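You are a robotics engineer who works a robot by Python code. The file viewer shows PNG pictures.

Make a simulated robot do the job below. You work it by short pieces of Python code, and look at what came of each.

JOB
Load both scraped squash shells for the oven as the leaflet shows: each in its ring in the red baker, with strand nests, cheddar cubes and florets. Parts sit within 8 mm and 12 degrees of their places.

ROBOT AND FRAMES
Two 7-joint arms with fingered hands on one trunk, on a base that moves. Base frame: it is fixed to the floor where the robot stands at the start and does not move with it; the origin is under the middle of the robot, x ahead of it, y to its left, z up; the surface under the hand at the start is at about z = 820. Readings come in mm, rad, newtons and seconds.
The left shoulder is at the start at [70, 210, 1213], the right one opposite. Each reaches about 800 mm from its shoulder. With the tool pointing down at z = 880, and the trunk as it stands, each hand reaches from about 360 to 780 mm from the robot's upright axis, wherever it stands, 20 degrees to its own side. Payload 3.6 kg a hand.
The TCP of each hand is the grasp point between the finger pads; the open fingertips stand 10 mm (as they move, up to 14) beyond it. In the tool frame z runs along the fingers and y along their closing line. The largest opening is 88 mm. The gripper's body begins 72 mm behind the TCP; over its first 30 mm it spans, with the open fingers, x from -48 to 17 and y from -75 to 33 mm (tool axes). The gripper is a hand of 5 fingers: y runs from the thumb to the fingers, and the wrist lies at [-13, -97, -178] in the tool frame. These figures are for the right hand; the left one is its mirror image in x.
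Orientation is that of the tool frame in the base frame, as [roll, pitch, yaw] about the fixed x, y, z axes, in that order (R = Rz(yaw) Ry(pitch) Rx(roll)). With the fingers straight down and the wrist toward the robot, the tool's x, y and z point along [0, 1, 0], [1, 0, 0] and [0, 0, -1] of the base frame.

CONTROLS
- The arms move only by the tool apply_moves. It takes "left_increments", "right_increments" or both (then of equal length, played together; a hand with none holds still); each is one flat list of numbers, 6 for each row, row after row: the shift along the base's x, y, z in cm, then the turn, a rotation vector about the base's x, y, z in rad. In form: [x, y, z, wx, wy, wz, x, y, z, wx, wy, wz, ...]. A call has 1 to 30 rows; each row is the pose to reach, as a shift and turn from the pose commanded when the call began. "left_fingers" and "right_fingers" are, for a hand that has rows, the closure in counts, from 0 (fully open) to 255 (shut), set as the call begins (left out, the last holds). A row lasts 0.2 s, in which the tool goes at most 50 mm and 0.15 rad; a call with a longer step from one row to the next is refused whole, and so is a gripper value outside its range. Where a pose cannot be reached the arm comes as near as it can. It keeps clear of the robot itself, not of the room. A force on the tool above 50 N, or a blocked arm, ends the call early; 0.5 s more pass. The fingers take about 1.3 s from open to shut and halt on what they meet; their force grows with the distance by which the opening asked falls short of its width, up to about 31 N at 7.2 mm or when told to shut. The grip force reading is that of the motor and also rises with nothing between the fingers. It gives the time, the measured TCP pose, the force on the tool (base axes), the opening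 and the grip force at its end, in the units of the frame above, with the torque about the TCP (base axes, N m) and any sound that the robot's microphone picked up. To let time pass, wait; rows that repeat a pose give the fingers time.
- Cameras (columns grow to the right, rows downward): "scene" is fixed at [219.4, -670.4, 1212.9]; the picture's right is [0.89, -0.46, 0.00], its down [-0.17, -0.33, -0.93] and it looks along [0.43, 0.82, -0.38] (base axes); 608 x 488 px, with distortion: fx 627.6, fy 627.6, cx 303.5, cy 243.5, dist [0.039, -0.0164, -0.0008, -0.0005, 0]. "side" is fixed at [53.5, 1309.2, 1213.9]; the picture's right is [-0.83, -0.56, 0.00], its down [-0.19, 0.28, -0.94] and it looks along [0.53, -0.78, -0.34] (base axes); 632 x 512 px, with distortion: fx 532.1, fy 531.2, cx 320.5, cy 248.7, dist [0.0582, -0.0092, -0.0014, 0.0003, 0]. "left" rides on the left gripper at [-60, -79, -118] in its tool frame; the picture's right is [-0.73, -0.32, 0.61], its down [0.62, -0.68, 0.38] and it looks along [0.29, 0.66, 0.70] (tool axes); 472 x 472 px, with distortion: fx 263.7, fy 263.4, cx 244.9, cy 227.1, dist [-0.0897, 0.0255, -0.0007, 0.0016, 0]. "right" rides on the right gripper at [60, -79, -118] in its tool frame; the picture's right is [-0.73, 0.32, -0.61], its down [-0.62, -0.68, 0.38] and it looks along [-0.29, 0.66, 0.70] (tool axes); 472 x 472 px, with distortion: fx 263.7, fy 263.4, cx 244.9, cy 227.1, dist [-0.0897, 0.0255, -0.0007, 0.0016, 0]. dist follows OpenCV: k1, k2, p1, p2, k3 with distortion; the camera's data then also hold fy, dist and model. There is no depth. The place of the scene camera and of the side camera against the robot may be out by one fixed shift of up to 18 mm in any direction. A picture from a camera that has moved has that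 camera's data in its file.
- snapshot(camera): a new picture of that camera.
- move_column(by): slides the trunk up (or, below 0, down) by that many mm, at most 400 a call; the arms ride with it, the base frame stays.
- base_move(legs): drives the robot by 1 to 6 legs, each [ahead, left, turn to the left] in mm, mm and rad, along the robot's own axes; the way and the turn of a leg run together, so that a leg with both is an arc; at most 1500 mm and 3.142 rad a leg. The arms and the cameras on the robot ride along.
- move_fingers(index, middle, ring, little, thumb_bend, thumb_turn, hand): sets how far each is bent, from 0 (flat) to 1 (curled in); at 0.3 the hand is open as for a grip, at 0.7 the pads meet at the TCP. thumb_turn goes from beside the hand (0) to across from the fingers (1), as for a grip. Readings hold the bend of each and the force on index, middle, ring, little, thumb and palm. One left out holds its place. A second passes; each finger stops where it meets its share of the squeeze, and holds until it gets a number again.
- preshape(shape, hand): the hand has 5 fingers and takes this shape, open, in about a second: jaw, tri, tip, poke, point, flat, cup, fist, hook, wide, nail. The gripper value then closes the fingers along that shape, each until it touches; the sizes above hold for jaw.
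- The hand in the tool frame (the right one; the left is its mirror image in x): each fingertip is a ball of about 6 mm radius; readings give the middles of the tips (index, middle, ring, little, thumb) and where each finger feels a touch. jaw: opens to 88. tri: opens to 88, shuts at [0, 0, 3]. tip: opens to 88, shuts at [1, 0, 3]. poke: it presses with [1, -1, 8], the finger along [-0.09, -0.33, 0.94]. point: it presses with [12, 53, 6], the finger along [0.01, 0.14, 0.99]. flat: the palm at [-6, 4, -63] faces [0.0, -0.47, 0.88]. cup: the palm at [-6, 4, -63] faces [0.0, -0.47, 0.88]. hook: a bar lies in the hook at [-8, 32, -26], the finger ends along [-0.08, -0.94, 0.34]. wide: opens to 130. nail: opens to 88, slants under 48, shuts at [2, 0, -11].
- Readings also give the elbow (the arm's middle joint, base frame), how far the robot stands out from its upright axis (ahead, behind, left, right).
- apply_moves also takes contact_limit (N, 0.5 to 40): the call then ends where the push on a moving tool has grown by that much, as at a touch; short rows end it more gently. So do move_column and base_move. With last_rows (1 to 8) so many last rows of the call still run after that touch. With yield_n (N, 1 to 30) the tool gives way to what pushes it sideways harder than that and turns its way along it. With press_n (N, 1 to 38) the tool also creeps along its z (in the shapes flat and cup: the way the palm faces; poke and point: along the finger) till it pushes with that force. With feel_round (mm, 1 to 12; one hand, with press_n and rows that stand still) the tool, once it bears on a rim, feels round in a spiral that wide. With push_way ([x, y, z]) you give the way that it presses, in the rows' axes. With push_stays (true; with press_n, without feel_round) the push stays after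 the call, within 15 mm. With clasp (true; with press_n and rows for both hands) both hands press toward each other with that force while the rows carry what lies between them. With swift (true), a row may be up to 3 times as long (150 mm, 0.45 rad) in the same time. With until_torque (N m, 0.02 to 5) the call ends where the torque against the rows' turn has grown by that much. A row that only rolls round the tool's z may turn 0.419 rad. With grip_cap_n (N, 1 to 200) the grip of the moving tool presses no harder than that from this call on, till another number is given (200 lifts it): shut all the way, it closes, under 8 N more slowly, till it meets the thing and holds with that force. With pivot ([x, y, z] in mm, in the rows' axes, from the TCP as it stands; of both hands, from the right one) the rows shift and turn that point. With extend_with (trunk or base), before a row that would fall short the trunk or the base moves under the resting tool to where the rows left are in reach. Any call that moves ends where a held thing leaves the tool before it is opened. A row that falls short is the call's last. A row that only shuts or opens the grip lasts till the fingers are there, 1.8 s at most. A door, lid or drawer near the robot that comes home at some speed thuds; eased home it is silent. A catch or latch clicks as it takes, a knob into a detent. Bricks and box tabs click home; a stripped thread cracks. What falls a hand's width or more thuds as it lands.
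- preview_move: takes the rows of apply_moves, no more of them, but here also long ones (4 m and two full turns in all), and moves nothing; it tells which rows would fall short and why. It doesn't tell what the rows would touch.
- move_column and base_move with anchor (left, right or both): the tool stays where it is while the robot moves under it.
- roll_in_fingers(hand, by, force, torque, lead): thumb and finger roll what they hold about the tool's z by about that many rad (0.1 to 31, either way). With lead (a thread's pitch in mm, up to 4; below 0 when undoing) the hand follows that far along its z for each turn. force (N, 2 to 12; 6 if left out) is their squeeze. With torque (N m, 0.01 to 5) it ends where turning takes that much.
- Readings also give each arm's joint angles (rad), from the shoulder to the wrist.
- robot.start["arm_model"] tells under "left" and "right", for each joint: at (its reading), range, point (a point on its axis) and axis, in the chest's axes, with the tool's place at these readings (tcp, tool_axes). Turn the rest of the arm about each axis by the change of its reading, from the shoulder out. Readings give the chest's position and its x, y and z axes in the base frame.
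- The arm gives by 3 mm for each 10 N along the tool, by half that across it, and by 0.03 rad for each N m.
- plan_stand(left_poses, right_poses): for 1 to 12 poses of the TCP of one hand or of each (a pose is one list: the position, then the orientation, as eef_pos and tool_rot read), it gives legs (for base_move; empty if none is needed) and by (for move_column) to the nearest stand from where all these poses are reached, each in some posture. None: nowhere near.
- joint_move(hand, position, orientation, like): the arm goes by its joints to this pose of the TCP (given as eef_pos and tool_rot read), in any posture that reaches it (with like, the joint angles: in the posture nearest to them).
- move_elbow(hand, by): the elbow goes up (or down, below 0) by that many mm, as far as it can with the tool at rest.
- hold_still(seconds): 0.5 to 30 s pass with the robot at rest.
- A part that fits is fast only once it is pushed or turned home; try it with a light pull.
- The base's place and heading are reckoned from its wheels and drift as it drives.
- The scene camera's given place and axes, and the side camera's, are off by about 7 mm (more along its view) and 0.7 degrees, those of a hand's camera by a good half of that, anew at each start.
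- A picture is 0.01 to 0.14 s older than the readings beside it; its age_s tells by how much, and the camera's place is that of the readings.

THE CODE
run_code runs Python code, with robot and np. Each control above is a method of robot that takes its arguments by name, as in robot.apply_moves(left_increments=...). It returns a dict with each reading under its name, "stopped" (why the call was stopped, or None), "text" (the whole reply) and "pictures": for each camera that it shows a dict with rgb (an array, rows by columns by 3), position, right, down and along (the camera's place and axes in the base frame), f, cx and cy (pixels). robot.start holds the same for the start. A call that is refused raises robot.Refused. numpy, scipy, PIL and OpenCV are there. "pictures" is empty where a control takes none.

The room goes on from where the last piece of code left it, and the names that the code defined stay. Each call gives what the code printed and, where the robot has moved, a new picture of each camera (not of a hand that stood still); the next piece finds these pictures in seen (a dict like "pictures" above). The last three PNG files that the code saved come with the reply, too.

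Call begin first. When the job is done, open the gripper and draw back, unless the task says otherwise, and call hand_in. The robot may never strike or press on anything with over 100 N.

Request:
begin()

```text
The code runs in /workdir/runs/start0.
time_s: 0.0
left_eef_pos: [434.1, 325.8, 1118.8]
left_tool_rot: [3.142, -0.001, 1.571]
left_ft_force: [0.1, 0.2, 0.0]
left_torque: [-0.04, -0.02, -0.03]
left_gripper_width: 87.7
left_grip_force: 0.0
left_shape: jaw
left_bend: [0.3, 0.3, 0.3, 0.3, 0.3, 0.97]
left_finger forces: [0.1, 0.0, 0.0, 0.1, 0.1, 0.0]
left_fingertips: [[-5.3, 49.4, 2.1], [8.6, 50.4, 3.7], [23.4, 49.8, -0.1], [36.3, 48.1, -16.1], [-0.7, -49.8, 1.1]]
left_joint angles: [0.916, 1.478, -0.564, 2.272, 1.309, -1.407, 0.761]
left_elbow: [122.8, 511.9, 1205.4]
right_eef_pos: [560.7, -88.3, 1067.6]
right_tool_rot: [-3.141, 0.002, 1.569]
right_ft_force: [0.4, 0.2, 0.0]
right_torque: [-0.02, -0.02, 0.0]
right_gripper_width: 87.7
right_grip_force: 0.1
right_shape: jaw
right_bend: [0.3, 0.3, 0.3, 0.3, 0.3, 0.97]
right_finger forces: [0.1, 0.0, 0.1, 0.0, 0.0, 0.0]
right_fingertips: [[4.4, 48.2, 2.3], [-8.9, 49.5, 3.8], [-22.8, 50.5, 0.4], [-36.5, 48.0, -16.4], [0.9, -49.9, 0.5]]
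right_joint angles: [1.621, 0.625, -1.527, 1.847, 1.018, -1.414, 1.255]
right_elbow: [334.2, -366.9, 1226.3]
trunk travel left (down, up): [-749.0, 191.0]
robot x, y, heading: [2.0, 0.9, 0.003]
stands out: [625.0, 267.0, 584.0, 426.0]
chest position: [2.5, 1.8, 1212.9]
chest axes: [[1.0, 0.0, -0.0025], [0.0, 1.0, -0.0009], [0.0025, 0.0009, 1.0]]
at 0 s; pictures: scene, right, left, side
```

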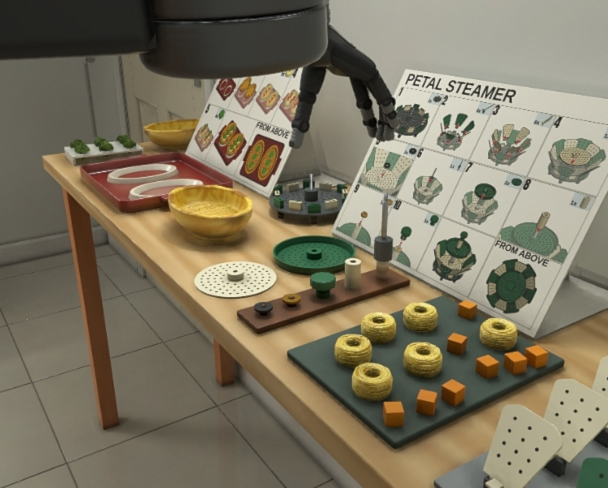

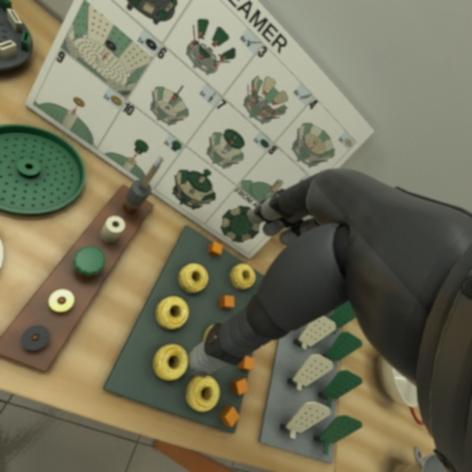

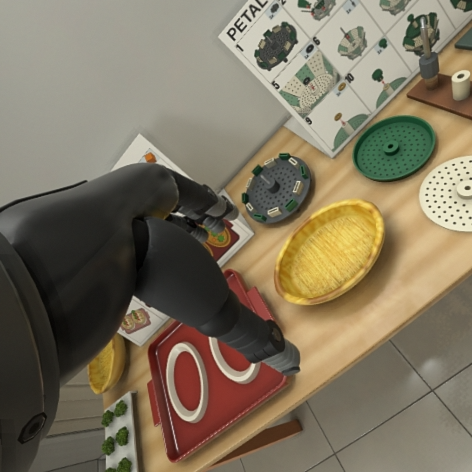

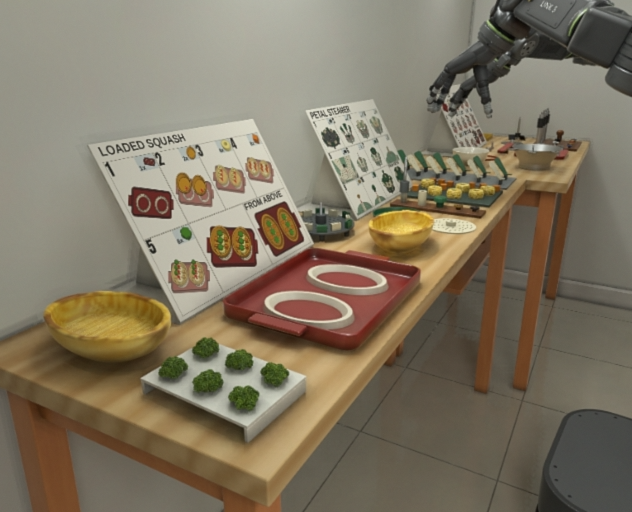

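```python
import numpy as np, cv2
from PIL import Image
print(robot.start.keys())
P=robot.start['pictures']
for k,v in P.items():
    print(k,{a:(b if a!='rgb' else b.shape) for a,b in v.items()})
print(robot.start['arm_model'])
def crop(img,x0,y0,x1,y1,s,name):
    c=img[y0:y1,x0:x1]
    c=cv2.resize(c,None,fx=s,fy=s,interpolation=cv2.INTER_CUBIC)
    Image.fromarray(c).save(name)
crop(P['side']['rgb'],80,110,330,330,4,'a.png')
crop(P['scene']['rgb'],40,60,330,260,4,'b.png')
```

```text
dict_keys(['stopped', 'text', 'time_s', 'left_eef_pos', 'left_tool_rot', 'left_ft_force', 'left_torque', 'left_gripper_width', 'left_grip_force', 'left_shape', 'left_bend', 'left_finger forces', 'left_fingertips', 'left_joint angles', 'left_elbow', 'right_eef_pos', 'right_tool_rot', 'right_ft_force', 'right_torque', 'right_gripper_width', 'right_grip_force', 'right_shape', 'right_bend', 'right_finger forces', 'right_fingertips', 'right_joint angles', 'right_elbow', 'trunk travel left (down, up)', 'robot x, y, heading', 'stands out', 'chest position', 'chest axes', 'pictures', 'arm_model'])
scene {'position': array([ 219.4, -670.4, 1212.9]), 'right': array([ 0.8872, -0.4613,  0.    ]), 'down': array([-0.1731, -0.3329, -0.927 ]), 'along': array([ 0.4276,  0.8224, -0.3752]), 'f': 627.6, 'cx': 303.5, 'cy': 243.5, 'fy': 627.6, 'dist': array([ 0.039 , -0.0164, -0.0008, -0.0005,  0.    ]), 'model': 'radial', 'age_s': 0.097, 'rgb': (488, 608, 3)}
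right {'position': array([ 482.4,  -29.3, 1184.1]), 'right': array([ 0.3237, -0.7251,  0.6078]), 'down': array([-0.6821, -0.6241, -0.3812]), 'along': array([ 0.6557, -0.2912, -0.6966]), 'f': 263.7, 'cx': 244.9, 'cy': 227.1, 'fy': 263.4, 'dist': array([-0.0897,  0.0255, -0.0007,  0.0016,  0.    ]), 'model': 'radial', 'age_s': 0.052, 'rgb': (472, 472, 3)}
left {'position': array([ 354.4,  265.2, 1238.8]), 'right': array([-0.3242, -0.7258, -0.6067]), 'down': array([-0.6815,  0.624 , -0.3823]), 'along': array([ 0.6561,  0.2895, -0.6969]), 'f': 263.7, 'cx': 244.9, 'cy': 227.1, 'fy': 263.4, 'dist': array([-0.0897,  0.0255, -0.0007,  0.0016,  0.    ]), 'model': 'radial', 'age_s': 0.043, 'rgb': (472, 472, 3)}
side {'position': array([  53.5, 1309.2, 1213.9]), 'right': array([-0.8253, -0.5647,  0.    ]), 'down': array([-0.1904,  0.2783, -0.9414]), 'along': array([ 0.5316, -0.7769, -0.3372]), 'f': 532.1, 'cx': 320.5, 'cy': 248.7, 'fy': 531.2, 'dist': array([ 0.0582, -0.0092, -0.0014,  0.0003,  0.    ]), 'model': 'radial', 'age_s': 0.062, 'rgb': (512, 632, 3)}
{'left': {'at': [0.91577, 1.47847, -0.56444, 2.27312, 1.30935, -1.40639, 0.76149], 'range': [[-1.15192, 2.96706], [-0.40143, 2.56563], [-2.56563, 2.56563], [0.03491, 2.51327], [-2.86234, 2.86234], [-1.41372, 1.41372], [-3.00197, 3.00197]], 'point': [[67.0, 141.3, 0.4], [67.0, 209.2, 0.5], [73.7, 300.9, -4.6], [116.7, 513.3, -6.3], [198.1, 471.0, 27.1], [330.3, 336.1, 86.7], [363.5, 336.1, 42.9]], 'axis': [[0.0, -1.0, -0.0009], [0.6072, -0.0007, 0.7946], [-0.0732, -0.9958, 0.0551], [0.3436, -0.077, -0.936], [-0.6673, 0.6812, -0.301], [-0.5495, -0.7232, -0.4183], [-0.6052, -0.0007, 0.7961]], 'slides': [False, False, False, False, False, False, False], 'tcp': [427.9, 323.6, -90.7], 'tool_axes': [[0.0003, 1.0, 0.0011], [1.0, -0.0004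, 0.0042], [0.0042, 0.0011, -1.0]]}, 'right': {'at': [1.62071, 0.62518, -1.52699, 1.84586, 1.01805, -1.41319, 1.25542], 'range': [[-1.15192, 2.96706], [-0.40143, 2.56563], [-2.56563, 2.56563], [0.03491, 2.51327], [-2.86234, 2.86234], [-1.41372, 1.41372], [-3.00197, 3.00197]], 'point': [[67.0, -143.4, 0.2], [67.0, -211.4, 0.1], [141.5, -265.2, 4.0], [332.3, -367.3, 15.2], [391.3, -289.8, 22.6], [458.5, -104.0, 34.6], [491.8, -104.0, -9.2]], 'axis': [[0.0, -1.0, -0.0009], [0.0524, 0.0009, -0.9986], [0.8098, -0.5852, 0.0419], [-0.0779, -0.0363, 0.9963], [0.3397, 0.9386, 0.0608], [0.7568, -0.3111, 0.5748], [0.6048, -0.0001, -0.7964]], 'slides': [False, False, False, False, False, False, False], 'tcp': [556.1, -91.4, -142.8], 'tool_axes': [[0.0009, 1.0, 0.0005], [1.0, -0.0009, 0.0038], [0.0038, 0.0005, -1.0]]}}
at 0 s; pictures: a.png, b.png
```

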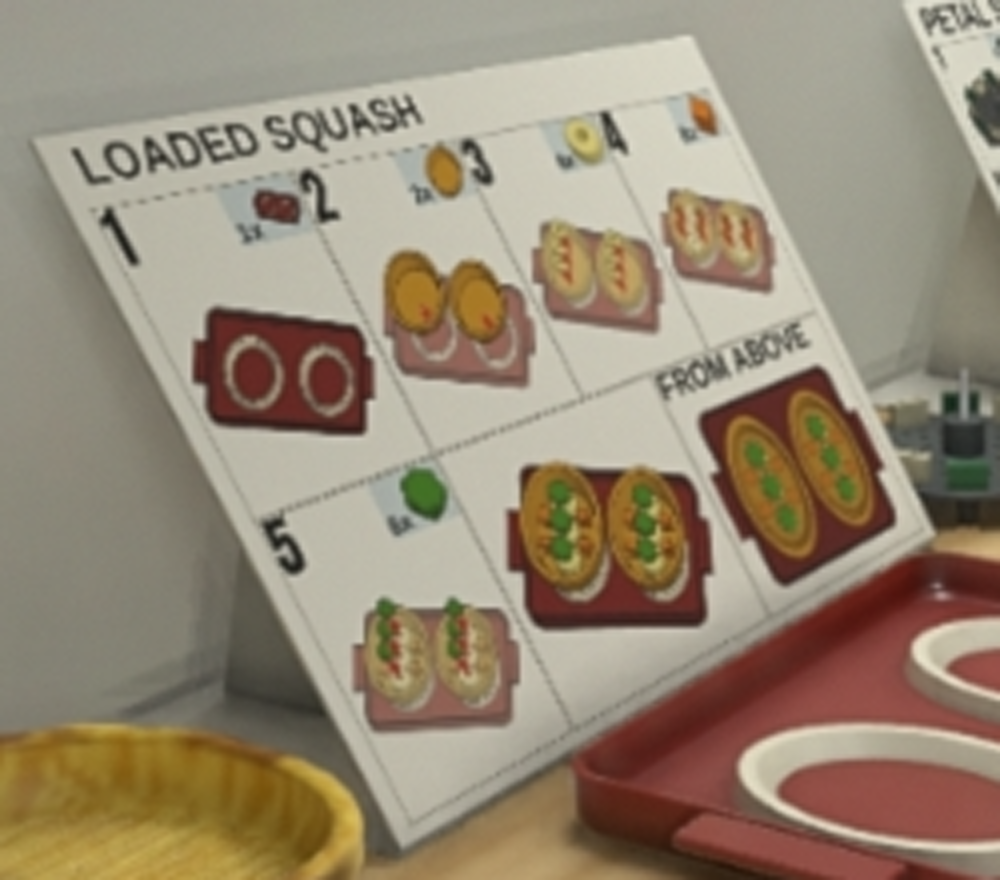

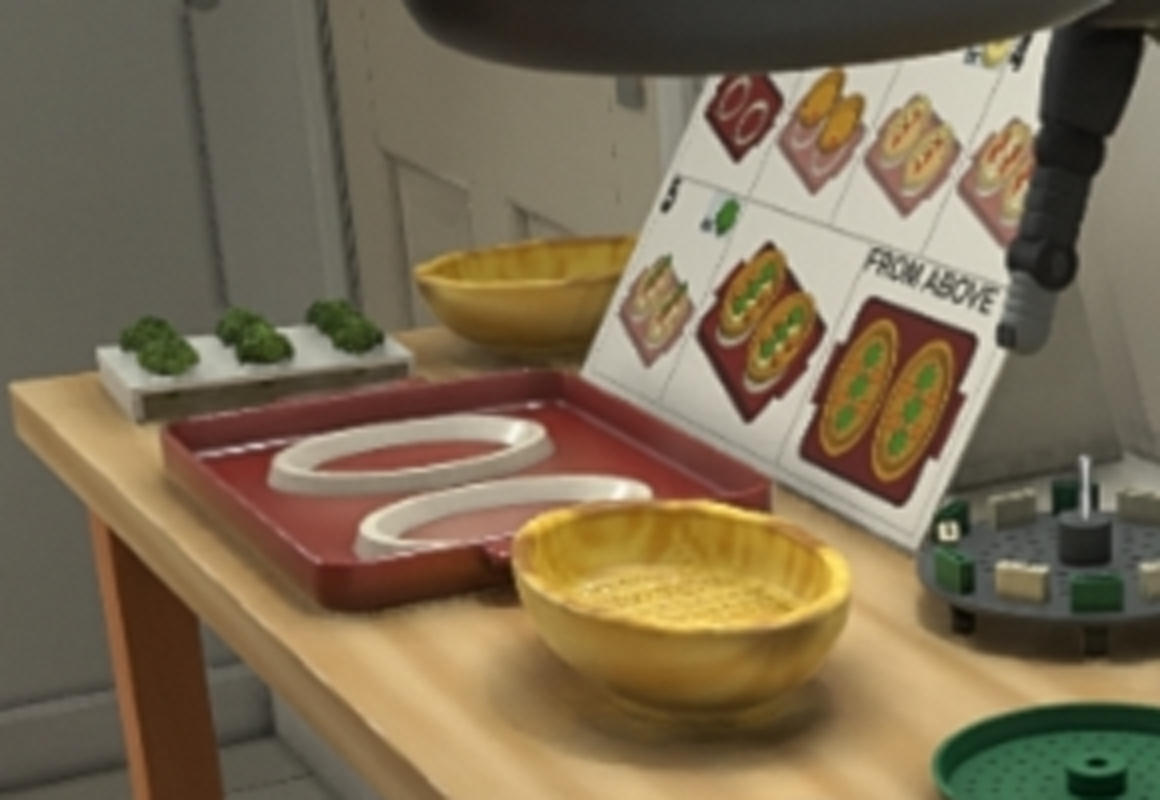

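```python
from scipy.spatial.transform import Rotation as Rot
from scipy.optimize import least_squares
np.set_printoptions(precision=2,suppress=True,linewidth=160)
def Kof(c): return np.array([[c['f'],0,c['cx']],[0,c['fy'],c['cy']],[0,0,1.]])
def Rof(c):
    M=np.array([c['right'],c['down'],c['along']],float)
    u,s,vt=np.linalg.svd(M); return u@vt
def ray(c,uv):
    uv=np.array(uv,float).reshape(-1,1,2)
    n=cv2.undistortPointsIter(uv,Kof(c),np.array(c['dist'],float),None,None,(3,50,1e-9)).reshape(-1,2)
    d=np.c_[n,np.ones(len(n))]@Rof(c)
    return d/np.linalg.norm(d,axis=1)[:,None]
def onz(c,uv,z):
    d=ray(c,uv); p=np.array(c['position'],float)
    r=p+d*((z-p[2])/d[:,2])[:,None]
    return r[0] if np.ndim(uv)==1 else r
def proj(c,X):
    X=np.array(X,float); one=X.ndim==1
    Y=(X.reshape(-1,3)-c['position'])@Rof(c).T
    uv,_=cv2.projectPoints(Y.reshape(-1,1,3),np.zeros(3),np.zeros(3),Kof(c),np.array(c['dist'],float))
    uv=uv.reshape(-1,2); return uv[0] if one else uv
def tri(obs):
    A=np.zeros((3,3));b=np.zeros(3);L=[]
    for c,uv in obs:
        d=ray(c,uv)[0];M=np.eye(3)-np.outer(d,d);A+=M;b+=M@c['position'];L.append((M,c['position']))
    x=np.linalg.solve(A,b)
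    return x,[round(float(np.linalg.norm(M@(x-p))),1) for M,p in L]
S=P['scene'];D=P['side']
for n,uv in dict(nest1=(372,375),nest2=(353,343),nest3=(378,320),nest4=(420,312),nest5=(423,353),nest6=(498,328),cube1=(393,408),cube7=(537,350),cube8=(467,304)).items(): print(n,onz(S,uv,845))
for n,uv in dict(shellA=(210,198)).items(): print(n,onz(S,uv,865))
for n,uv in dict(shellA=(401,222),shellB=(108,315)).items(): print(n,onz(D,uv,865))
for n,uv in dict(ring1=(347,277),ring2=(309,308),fl1=(173,367),fl2=(244,398),fl3=(275,374),fl4=(205,348)).items(): print(n,onz(D,uv,840))
for n,uv in dict(tc=(268,482),t2=(0,367),t3=(524,180),leaf1=(181,323),leaf2=(313,245)).items(): print(n,onz(D,uv,820))
print(tri([(S,(43,156)),(D,(268,482))]))
print(tri([(S,(186,153)),(D,(181,323))]))
print(tri([(S,(268,197)),(D,(313,245))]))
```

```text
nest1 [ 534.92 -216.3   845.  ]
nest2 [ 550.7  -153.62  845.  ]
nest3 [ 605.13 -122.35  845.  ]
nest4 [ 662.2  -129.21  845.  ]
nest5 [ 607.48 -206.44  845.  ]
nest6 [ 718.92 -202.63  845.  ]
cube1 [ 522.37 -271.4   845.  ]
cube7 [ 722.21 -258.47  845.  ]
cube8 [ 727.65 -139.23  845.  ]
shellA [567.35 362.94 865.  ]
shellA [554.62 255.09 865.  ]
shellB [695.13 910.26 865.  ]
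ring1 [517.19 546.43 840.  ]
ring2 [500.04 688.95 840.  ]
fl1 [544.63 925.69 840.  ]
fl2 [424.77 924.36 840.  ]
fl3 [426.39 865.31 840.  ]
fl4 [545.56 869.36 840.  ]
tc [332.73 992.42 820.  ]
t2 [ 762.13 1031.61  820.  ]
t3 [ 495.66 -555.36  820.  ]
leaf1 [659.39 812.42 820.  ]
leaf2 [702.24 390.82 820.  ]
(array([345.59, 988.37, 819.89]), [10.5, 10.5])
(array([660.36, 815.99, 829.71]), [8.7, 8.7])
(array([696.41, 404.09, 830.57]), [6.0, 6.0])
at 0 s; pictures: none, as the robot has not moved
```

```python
st={'r':robot.start}
def upd(r):
    st['r']=r; return r
def pose(h):
    r=st['r']; return np.array(r[h+'_eef_pos'],float),Rot.from_euler('xyz',r[h+'_tool_rot']).as_matrix()
def down(psi_deg,pitch=0,roll=0):
    p=np.radians(psi_deg)
    R=np.array([[-np.sin(p),np.cos(p),0],[np.cos(p),np.sin(p),0],[0,0,-1.]]).T
    return R@Rot.from_euler('xy',[pitch,roll],degrees=True).as_matrix()
def rows_to(h,pos,R=None,step=40,astep=0.12,hold=0):
    p0,R0=pose(h); 
    if R is None: R=R0
    d=np.array(pos,float)-p0; w=Rot.from_matrix(R@R0.T).as_rotvec()
    n=int(max(1,np.ceil(np.linalg.norm(d)/step),np.ceil(np.linalg.norm(w)/astep)))
    rows=[np.r_[d*k/n/10,w*k/n] for k in range(1,n+1)]
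    rows+= [rows[-1]]*hold
    return np.array(rows)
def brief(h=None,r=None):
    r=r or st['r']
    for k in ([h] if h else ['left','right']):
        print(k,'pos',r[k+'_eef_pos'],'rot',r[k+'_tool_rot'],'F',r[k+'_ft_force'],'w',r[k+'_gripper_width'],'gf',r[k+'_grip_force'],'ff',r[k+'_finger forces'],'q',np.round(r[k+'_joint angles'],2))
    if r.get('stopped'): print('STOPPED',r['stopped'])
def go(h,pos,R=None,step=40,astep=0.12,hold=0,fingers=None,quiet=False,**kw):
    rows=rows_to(h,pos,R,step,astep,hold)
    while len(rows)>30:
        p0,R0=pose(h); k=rows[24]
        r=go(h,p0+k[:3]*10,Rot.from_rotvec(k[3:]).as_matrix()@R0,step*1.01,astep*1.01,0,fingers,True,**kw)
        if r['stopped']: brief(h); return r
        rows=rows_to(h,pos,R,step,astep,hold)
    a={h+'_increments':[float(x) for x in rows.ravel()]}
    if fingers is not None: a[h+'_fingers']=int(fingers)
    r=upd(robot.apply_moves(**a,**kw))
    if not quiet or r['stopped']: brief(h)
    return r
def prev(h,pos,R=None):
    rows=rows_to(h,pos,R,60,0.2)
    r=robot.preview_move(**{h+'_increments':[float(x) for x in rows.ravel()]})
    return r['text']
r=upd(robot.move_column(by=80)); brief()
r=upd(robot.base_move(legs=[[0,0,0.1],[0,400,0]])); print(r['text'])
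```

```text
left pos [434.7, 325.7, 1198.1] rot [-3.14, 0.001, 1.571] F [-0.3, -0.7, -0.5] w 87.7 gf 0.1 ff [0.0, 0.0, 0.0, 0.1, 0.0, 0.0] q [ 0.95  1.48 -0.59  2.27  1.31 -1.4   0.76]
right pos [561.1, -89.2, 1146.3] rot [-3.139, 0.002, 1.567] F [0.5, -0.3, -0.5] w 87.7 gf 0.1 ff [0.0, 0.0, 0.0, 0.0, 0.0, 0.0] q [ 1.62  0.62 -1.53  1.84  1.02 -1.41  1.25]
time_s: 5.2
left_eef_pos: [353.8, 772.2, 1199.6]
left_tool_rot: [-3.141, 0.0, 1.678]
left_ft_force: [0.0, -0.1, 0.3]
left_torque: [0.02, 0.01, -0.03]
left_gripper_width: 87.7
left_grip_force: 0.2
left_shape: jaw
left_bend: [0.3, 0.3, 0.3, 0.3, 0.3, 0.97]
left_finger forces: [0.1, 0.1, 0.0, 0.1, 0.0, 0.1]
left_fingertips: [[-5.3, 49.4, 2.1], [8.6, 50.4, 3.7], [23.4, 49.8, -0.1], [36.3, 48.1, -16.1], [-0.7, -49.8, 1.1]]
left_joint angles: [0.948, 1.48, -0.593, 2.272, 1.314, -1.407, 0.763]
left_elbow: [21.2, 925.1, 1286.1]
right_eef_pos: [525.6, 372.4, 1147.9]
right_tool_rot: [-3.14, -0.001, 1.677]
right_ft_force: [0.5, -0.5, -0.3]
right_torque: [-0.04, 0.02, 0.0]
right_gripper_width: 87.7
right_grip_force: 0.0
right_shape: jaw
right_bend: [0.3, 0.3, 0.3, 0.3, 0.3, 0.97]
right_finger forces: [0.1, 0.0, 0.0, 0.0, 0.0, 0.1]
right_fingertips: [[4.4, 48.2, 2.3], [-8.9, 49.5, 3.8], [-22.8, 50.5, 0.4], [-36.5, 48.0, -16.4], [0.9, -49.9, 0.5]]
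right_joint angles: [1.623, 0.627, -1.525, 1.845, 1.021, -1.415, 1.253]
right_elbow: [329.7, 73.4, 1306.1]
trunk travel left (down, up): [-828.0, 112.0]
robot x, y, heading: [-43.7, 402.7, 0.11]
stands out: [626.0, 267.0, 583.0, 429.0]
chest position: [-38.2, 402.8, 1291.0]
chest axes: [[0.9941, 0.108, -0.0025], [-0.108, 0.9941, 0.0006], [0.0025, -0.0003, 1.0]]
at 5 s; pictures: scene, right, left, side
```

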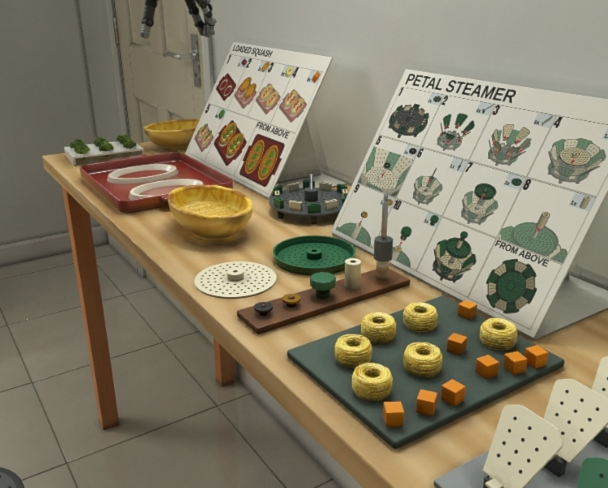

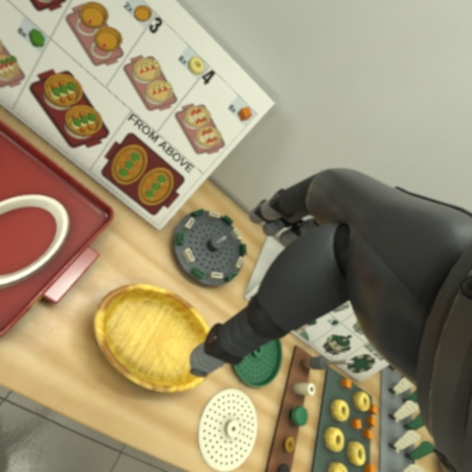

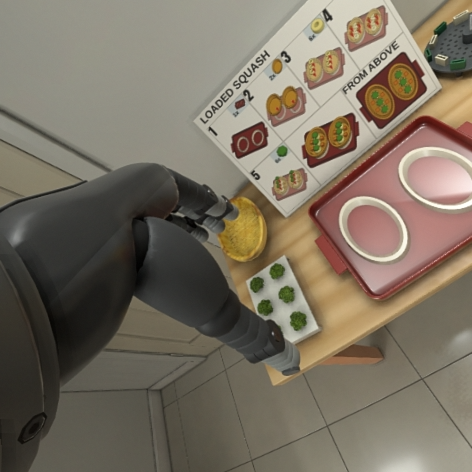

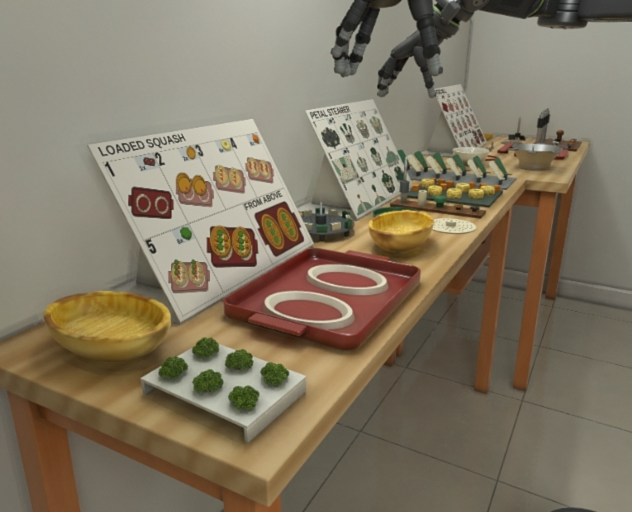

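```python
V={'p1':dict(seen)}
L=seen['left'];Rr=seen['right']
c={}
c['TL']=tri([(S,(233,42)),(D,(88,144)),(L,(193,121))])
c['TR']=tri([(S,(333,56)),(D,(253,119)),(Rr,(275,103))])
c['BL']=tri([(S,(186,153)),(D,(181,323)),(L,(286,217))])
c['BR']=tri([(S,(268,197)),(D,(313,245)),(L,(442,88)),(Rr,(162,230))])
for k in c: print(k,c[k])
print(np.linalg.norm(c['TL'][0]-c['TR'][0]),np.linalg.norm(c['TL'][0]-c['BL'][0]))
for p in [(570,640,960),(600,600,940),(580,700,950)]:
    print(p,prev('left',p,down(6)))
```

```text
TL (array([ 803.49,  844.95, 1091.8 ]), [8.6, 10.5, 12.2])
TR (array([ 844.28,  427.13, 1090.53]), [9.0, 9.6, 10.5])
BL (array([659.31, 829.47, 832.57]), [9.6, 14.6, 11.6])
BR (array([702.38, 419.22, 831.11]), [3.7, 16.7, 11.4, 5.1])
419.8066539114265 297.0295586000334
(570, 640, 960) every row is in reach
left fingertips at the last pose, as now bent (base frame): [[618.0, 640.0, 958.0], [618.0, 654.0, 957.0], [616.0, 668.0, 960.0], [613.0, 681.0, 976.0], [519.0, 635.0, 959.0]]
(600, 600, 940) every row is in reach
left fingertips at the last pose, as now bent (base frame): [[648.0, 600.0, 938.0], [648.0, 614.0, 937.0], [646.0, 628.0, 940.0], [643.0, 641.0, 956.0], [549.0, 595.0, 939.0]]
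(580, 700, 950) every row is in reach
left fingertips at the last pose, as now bent (base frame): [[628.0, 700.0, 948.0], [628.0, 714.0, 947.0], [626.0, 728.0, 950.0], [623.0, 741.0, 966.0], [529.0, 695.0, 949.0]]
at 5 s; pictures: scene, side
```

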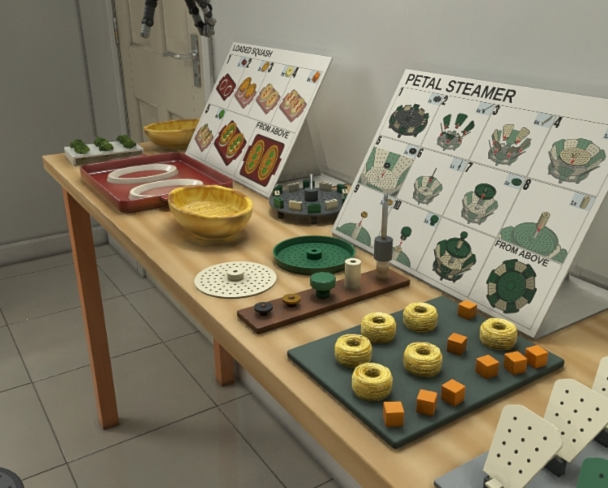

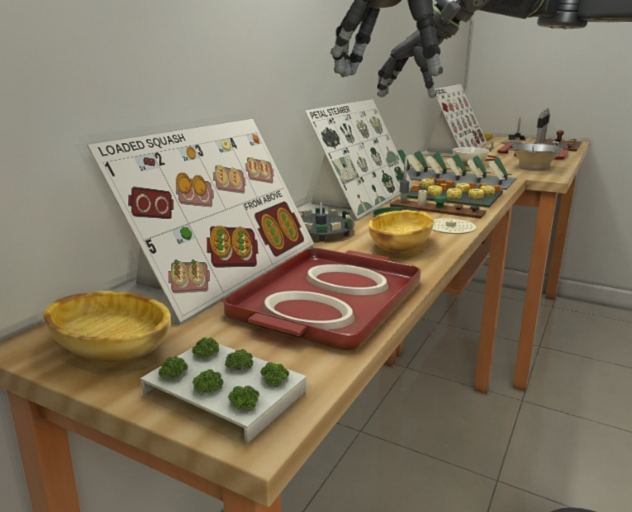

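```python
go('right',(480,170,1130),down(6))
go('left',(540,690,1020),down(6))
r=go('left',(600,660,950),down(6),hold=1)
Lc=robot.snapshot(camera='left')['pictures']['left']; V['leaf1']=Lc
def warp(cam,o,ex,ey,w,h,s):
    xs=(np.arange(int(w*s))+.5)/s; ys=(np.arange(int(h*s))+.5)/s
    X,Y=np.meshgrid(xs,ys); Pn=np.array(o)[None,None]+X[...,None]*np.array(ex)+Y[...,None]*np.array(ey)
    Yc=(Pn.reshape(-1,3)-cam['position'])@Rof(cam).T
    z=np.maximum(Yc[:,2],1e-3); x=Yc[:,0]/z;y=Yc[:,1]/z;r2=x*x+y*y
    k1,k2,p1,p2,k3=cam['dist']; f=1+k1*r2+k2*r2*r2
    u=cam['f']*(x*f+2*p1*x*y+p2*(r2+2*x*x))+cam['cx']; v=cam['fy']*(y*f+p1*(r2+2*y*y)+2*p2*x*y)+cam['cy']
    u[Yc[:,2]<=0]=-10
    return cv2.remap(cam['rgb'],u.reshape(X.shape).astype('f4'),v.reshape(X.shape).astype('f4'),cv2.INTER_CUBIC)
TL,TR,BL,BR=[c[k][0] for k in ('TL','TR','BL','BR')]
lex=(TR-TL+BR-BL);lex/=np.linalg.norm(lex);ley=(BL-TL+BR-TR);ley-=lex*(ley@lex);ley/=np.linalg.norm(ley)
def save(a,n): Image.fromarray(a).save(n)
save(warp(Lc,TL-lex*15-ley*15,lex,ley,450,330,3),'a.png')
```

```text
right pos [483.6, 168.8, 1130.0] rot [-3.141, 0.003, 1.678] F [0.0, -0.1, -0.1] w 87.5 gf 0.0 ff [0.0, 0.1, 0.0, 0.1, 0.0, 0.0] q [ 1.83  1.29 -1.81  2.13  1.12 -1.13  0.96]
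left pos [540.7, 690.0, 1017.7] rot [-3.141, 0.0, 1.678] F [0.2, -0.6, 0.3] w 87.8 gf 0.0 ff [0.0, 0.0, 0.1, 0.0, 0.1, 0.0] q [ 1.04  0.8  -1.13  1.64  0.76 -1.16  0.82]
left pos [597.8, 659.1, 950.8] rot [-3.141, 0.0, 1.678] F [0.2, 0.5, -0.7] w 87.8 gf 0.0 ff [0.1, 0.1, 0.0, 0.1, 0.1, 0.0] q [ 1.06  0.56 -1.22  1.25  0.7  -1.    0.78]
at 12 s; pictures: scene, right, left, side, a.png
```

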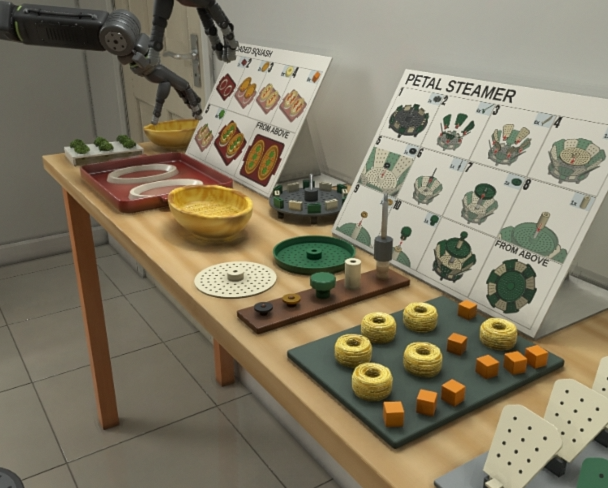

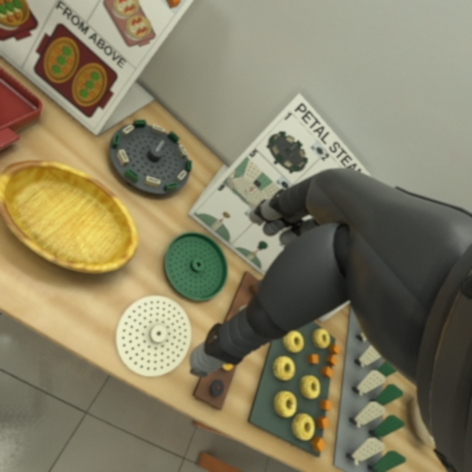

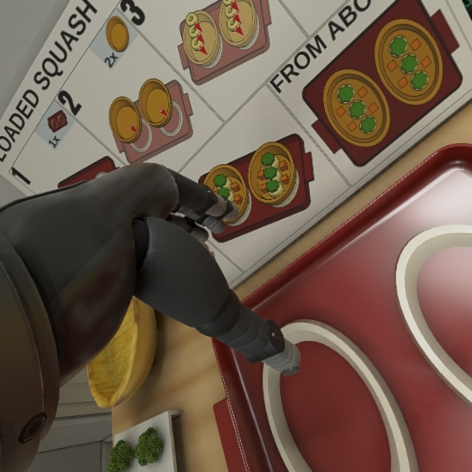

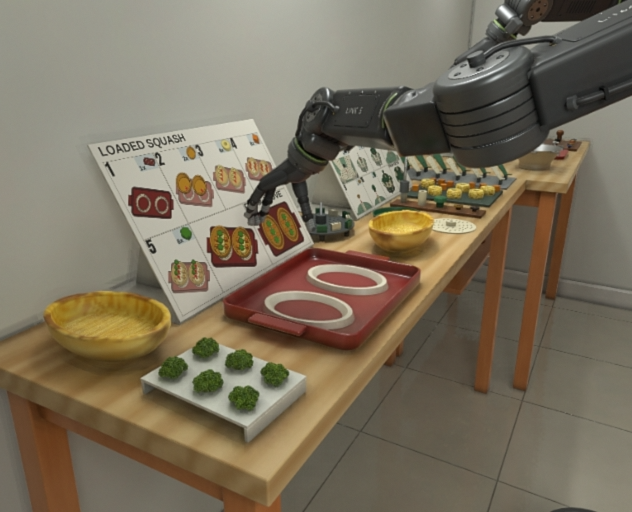

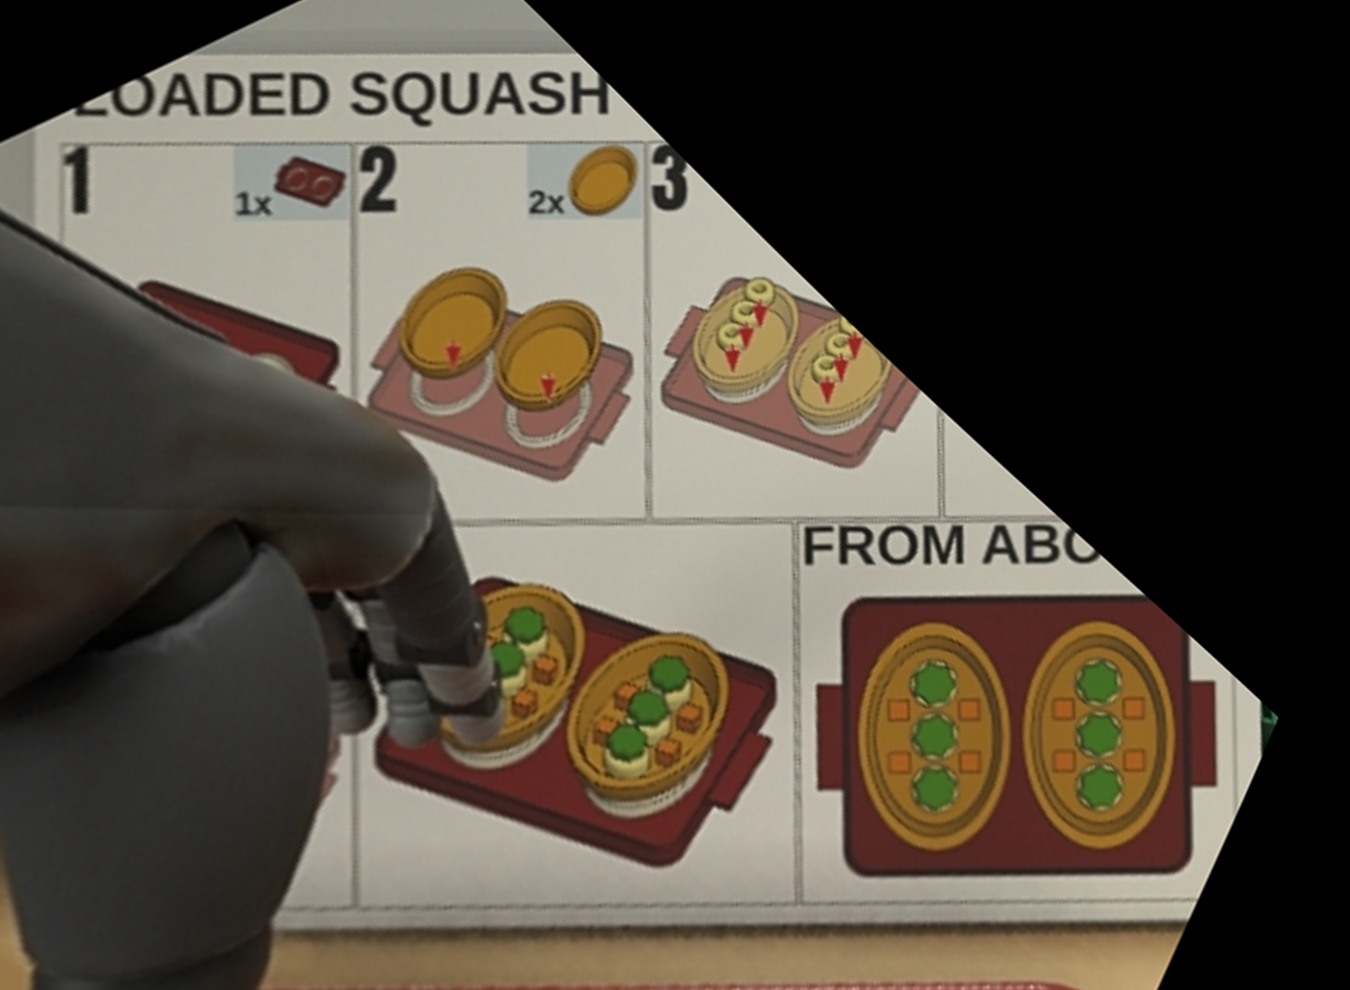

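```python
def snap(cam): return robot.snapshot(camera=cam)['pictures'][cam]
go('left',(640,580,920),down(6),hold=1); V['leaf2']=snap('left')
go('left',(680,560,1020),down(6),hold=1); V['leaf3']=snap('left')
go('left',(600,790,960),down(6),hold=1); V['leaf4']=snap('left')
save(warp(V['leaf2'],TL+lex*230+ley*150,lex,ley,190,150,7),'a.png')
save(warp(V['leaf3'],TL+lex*180+ley*10,lex,ley,240,160,5),'b.png')
save(warp(V['leaf4'],TL-lex*5+ley*10,lex,ley,280,300,3.5),'c.png')
```

```text
left pos [639.3, 579.9, 923.1] rot [-3.136, 0.001, 1.672] F [0.4, -0.5, -0.2] w 87.8 gf 0.1 ff [0.1, 0.1, 0.0, 0.0, 0.0, 0.0] q [ 1.09  0.24 -1.23  0.87  0.64 -0.92  0.76]
left pos [681.4, 559.4, 1021.0] rot [3.138, 0.002, 1.671] F [0.7, -0.1, 0.2] w 87.8 gf 0.0 ff [0.1, 0.0, 0.0, 0.1, 0.1, 0.0] q [ 1.28  0.1  -1.15  0.68  0.74 -1.01  0.6 ]
left pos [600.4, 789.9, 958.6] rot [3.138, 0.002, 1.677] F [-0.3, 0.0, -0.9] w 87.8 gf 0.2 ff [0.0, 0.1, 0.0, 0.0, 0.1, 0.0] q [ 1.04  0.69 -1.1   1.05  0.94 -0.86  0.38]
at 18 s; pictures: scene, left, side, a.png, b.png, c.png
```

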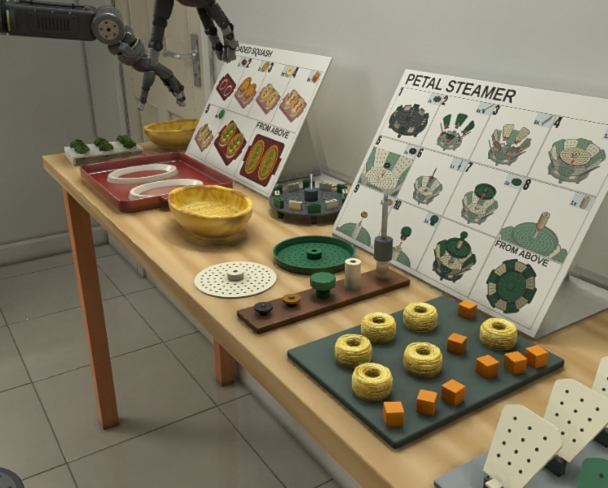

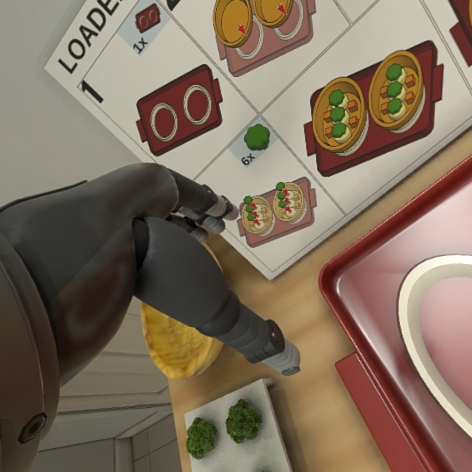

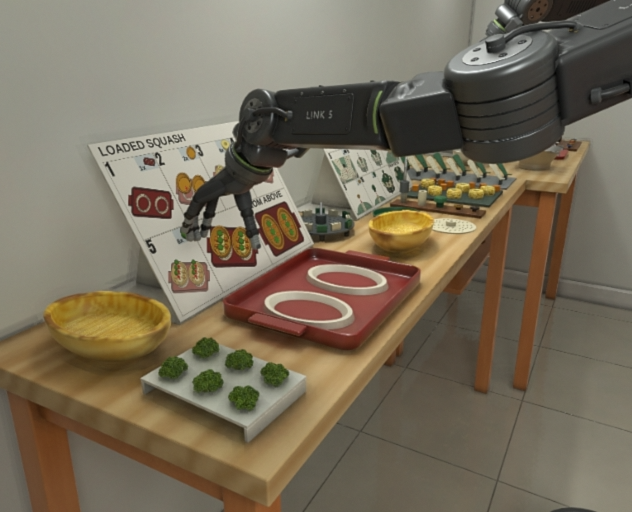

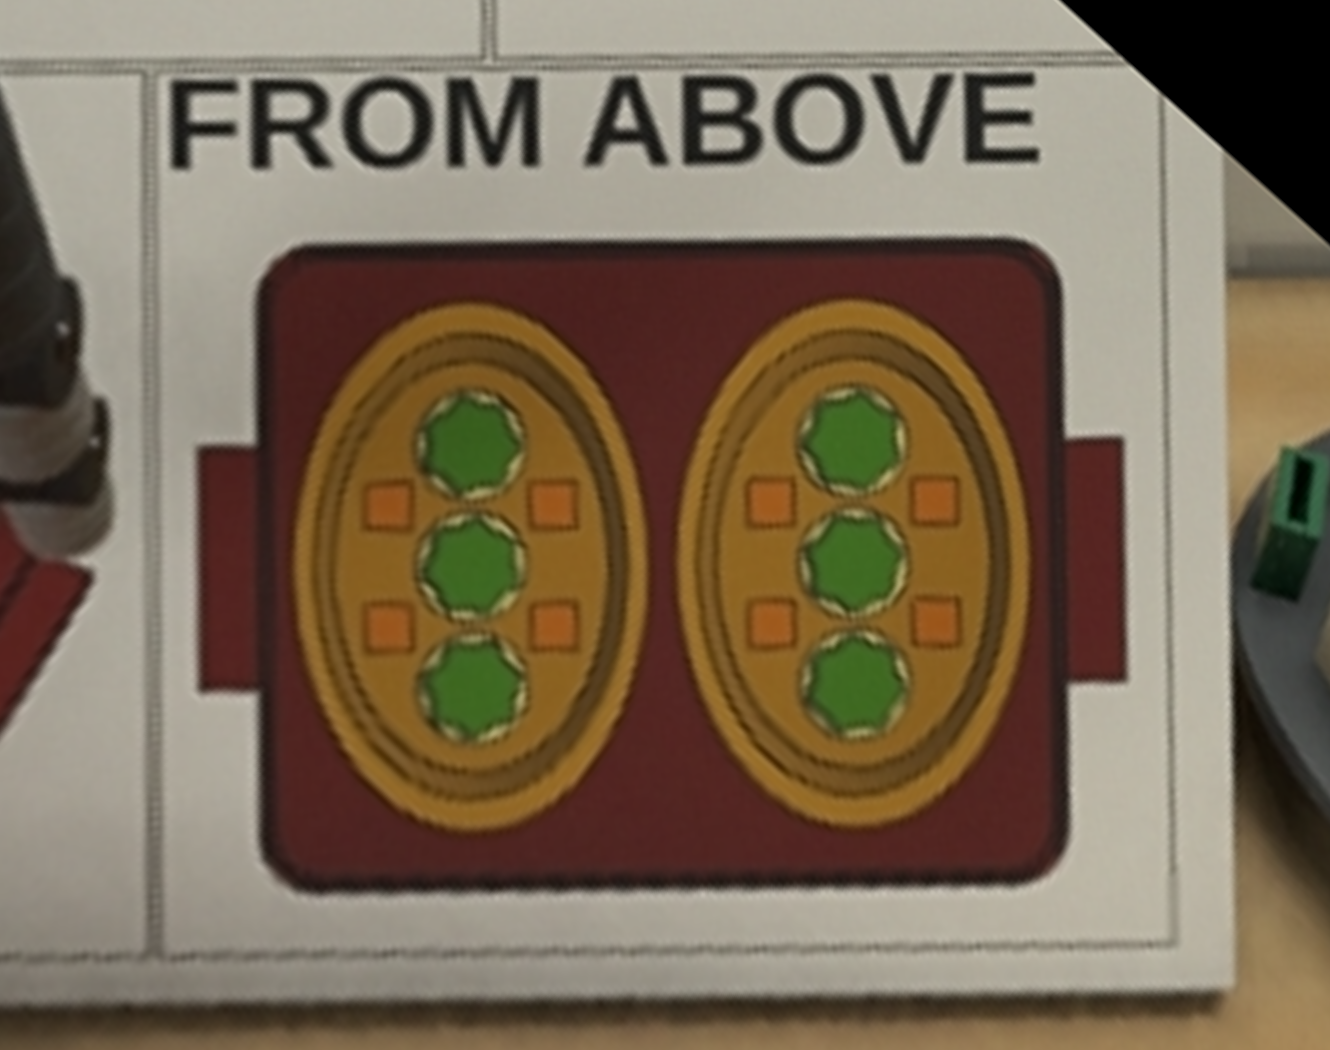

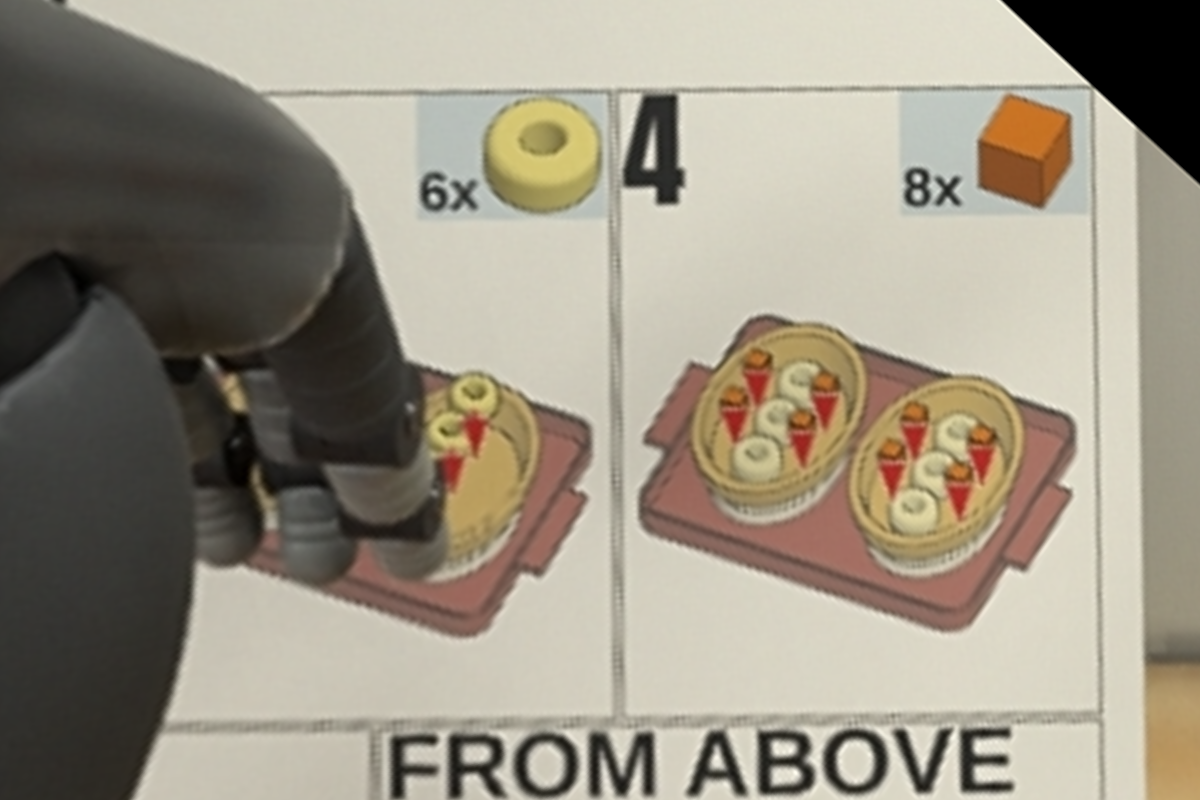

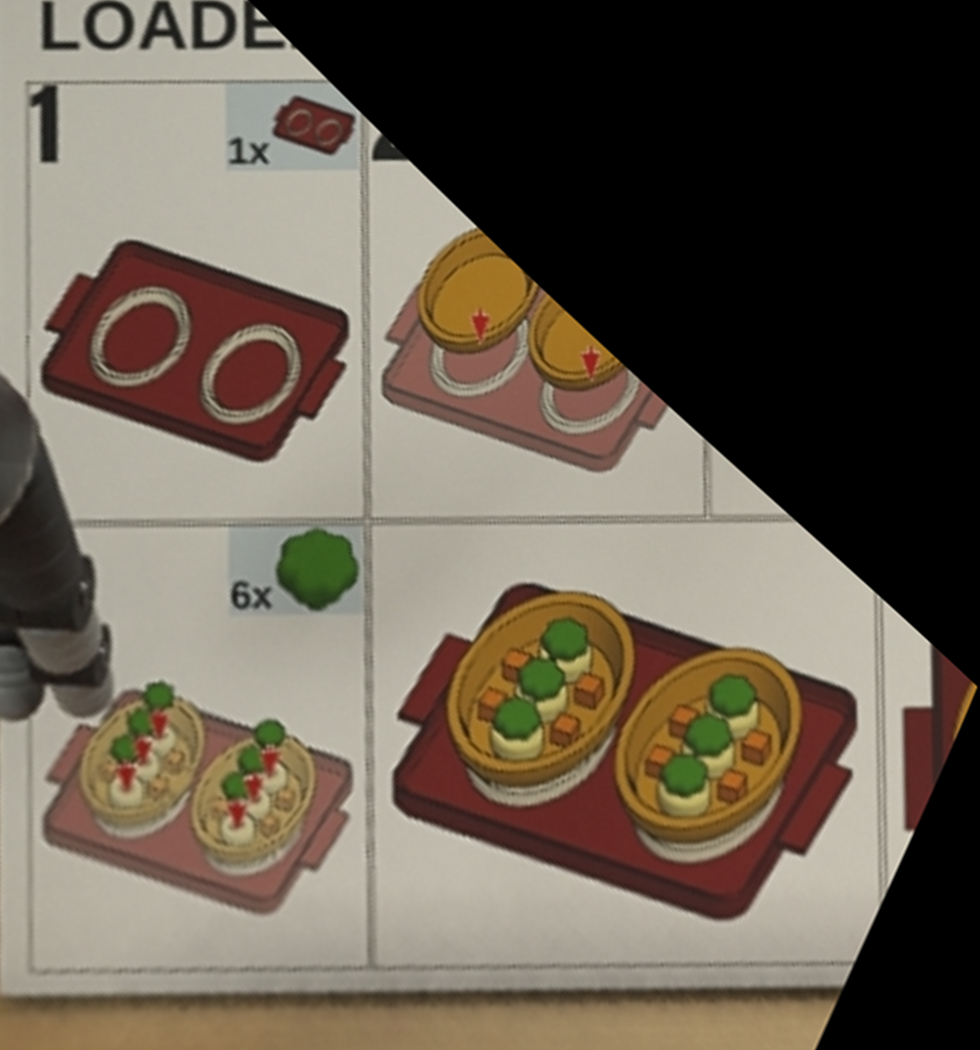

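```python
def view(h):
    r=upd(robot.hold_still(seconds=0.5))
    c=dict(snap(h)); c['hand']=h; c['tcp'],c['Rt']=pose(h); c['base']=np.array(r['robot x, y, heading']); return c
CAL=[]
poses=[((520,700,1030),(6,0,0)),((520,620,1010),(35,0,0)),((530,560,1000),(55,0,0)),((520,720,1000),(-15,0,0)),((520,760,1000),(-35,0,0)),
((560,700,1000),(6,-20,0)),((540,700,1040),(6,15,0)),((540,660,1000),(6,0,20)),((540,720,1000),(6,0,-20)),((500,640,1050),(25,-15,-15)),((540,740,1000),(-15,-15,15))]
for p,o in poses:
    print(p,o,np.round(down(*o)[:,2],2),prev('left',p,down(*o))[:150].split('\n')[0])
```

```text
(520, 700, 1030) (6, 0, 0) [ 0.  0. -1.] every row is in reach
(520, 620, 1010) (35, 0, 0) [ 0.  0. -1.] every row is in reach
(530, 560, 1000) (55, 0, 0) [ 0.  0. -1.] every row is in reach
(520, 720, 1000) (-15, 0, 0) [ 0.  0. -1.] every row is in reach
(520, 760, 1000) (-35, 0, 0) [ 0.  0. -1.] every row is in reach
(560, 700, 1000) (6, -20, 0) [ 0.34  0.04 -0.94] every row is in reach
(540, 700, 1040) (6, 15, 0) [-0.26 -0.03 -0.97] every row is in reach
(540, 660, 1000) (6, 0, 20) [-0.04  0.34 -0.94] every row is in reach
(540, 720, 1000) (6, 0, -20) [ 0.04 -0.34 -0.94] every row is in reach
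(500, 640, 1050) (25, -15, -15) [ 0.34 -0.12 -0.93] every row is in reach
(540, 740, 1000) (-15, -15, 15) [ 0.31  0.17 -0.93] every row is in reach
at 18 s; pictures: scene, side
```

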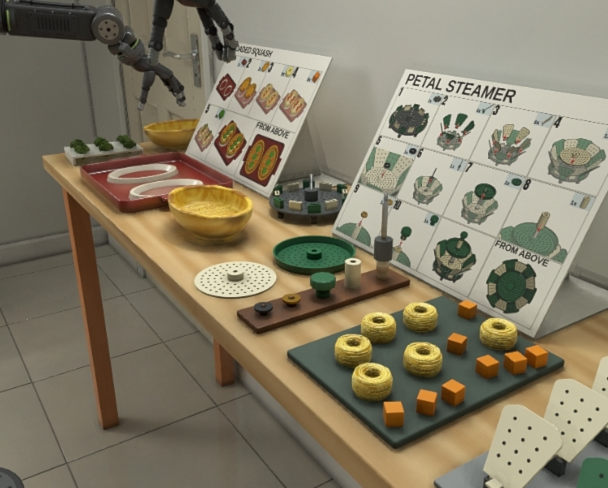

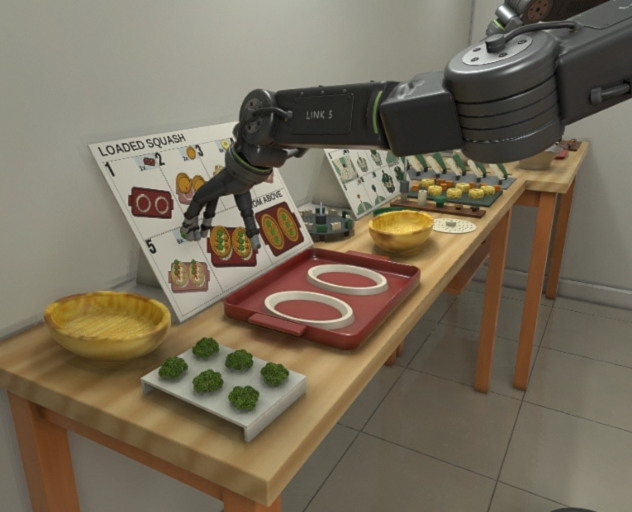

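```python
for p,o in poses:
    r=go('left',p,down(*o),quiet=True)
    if r['stopped']: break
    CAL.append(view('left'))
    cc=CAL[-1]
    print(cc['tcp'],(cc['position']-cc['tcp'])@cc['Rt'],np.round(Rof(cc)@cc['Rt'],4)[2].tolist())
def mosaic(ims,n):
    h,w=ims[0].shape[:2]; ims=list(ims)+[np.zeros_like(ims[0])]*((-len(ims))%n)
    return np.vstack([np.hstack(ims[i:i+n]) for i in range(0,len(ims),n)])
save(mosaic([x['rgb'] for x in CAL],4),'a.png')
```

```text
[ 523.6  701.  1030.3] [ -60.59  -79.38 -116.4 ] [0.2888, 0.6572, 0.6962]
[ 516.5  619.7 1007.5] [ -59.4   -79.87 -118.59] [0.2909, 0.6567, 0.6957]
[ 531.9  561.5 1001.8] [ -59.25  -80.37 -117.15] [0.2902, 0.6569, 0.6959]
[517.1 721.  999.6] [ -62.05  -78.23 -118.87] [0.2904, 0.657, 0.6957]
[518.  757.7 999.6] [ -59.93  -79.61 -118.63] [0.2899, 0.6575, 0.6955]
[562.9 700.9 998.3] [ -61.29  -79.83 -118.89] [0.2911, 0.6568, 0.6957]
[ 539.1  701.  1042.2] [ -59.52  -77.88 -117.66] [0.2888, 0.6571, 0.6963]
[ 538.9  659.5 1001. ] [ -61.41  -79.47 -117.11] [0.2892, 0.6548, 0.6982]
[541.  719.8 997.9] [ -61.    -79.88 -116.42] [0.29, 0.6576, 0.6953]
[ 500.2  640.3 1049.1] [ -61.54  -79.55 -117.23] [0.2894, 0.6565, 0.6966]
[ 539.7  739.8 1000.7] [ -58.95  -78.79 -118.44] [0.2895, 0.6578, 0.6953]
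at 42 s; pictures: scene, left, side, a.png
```

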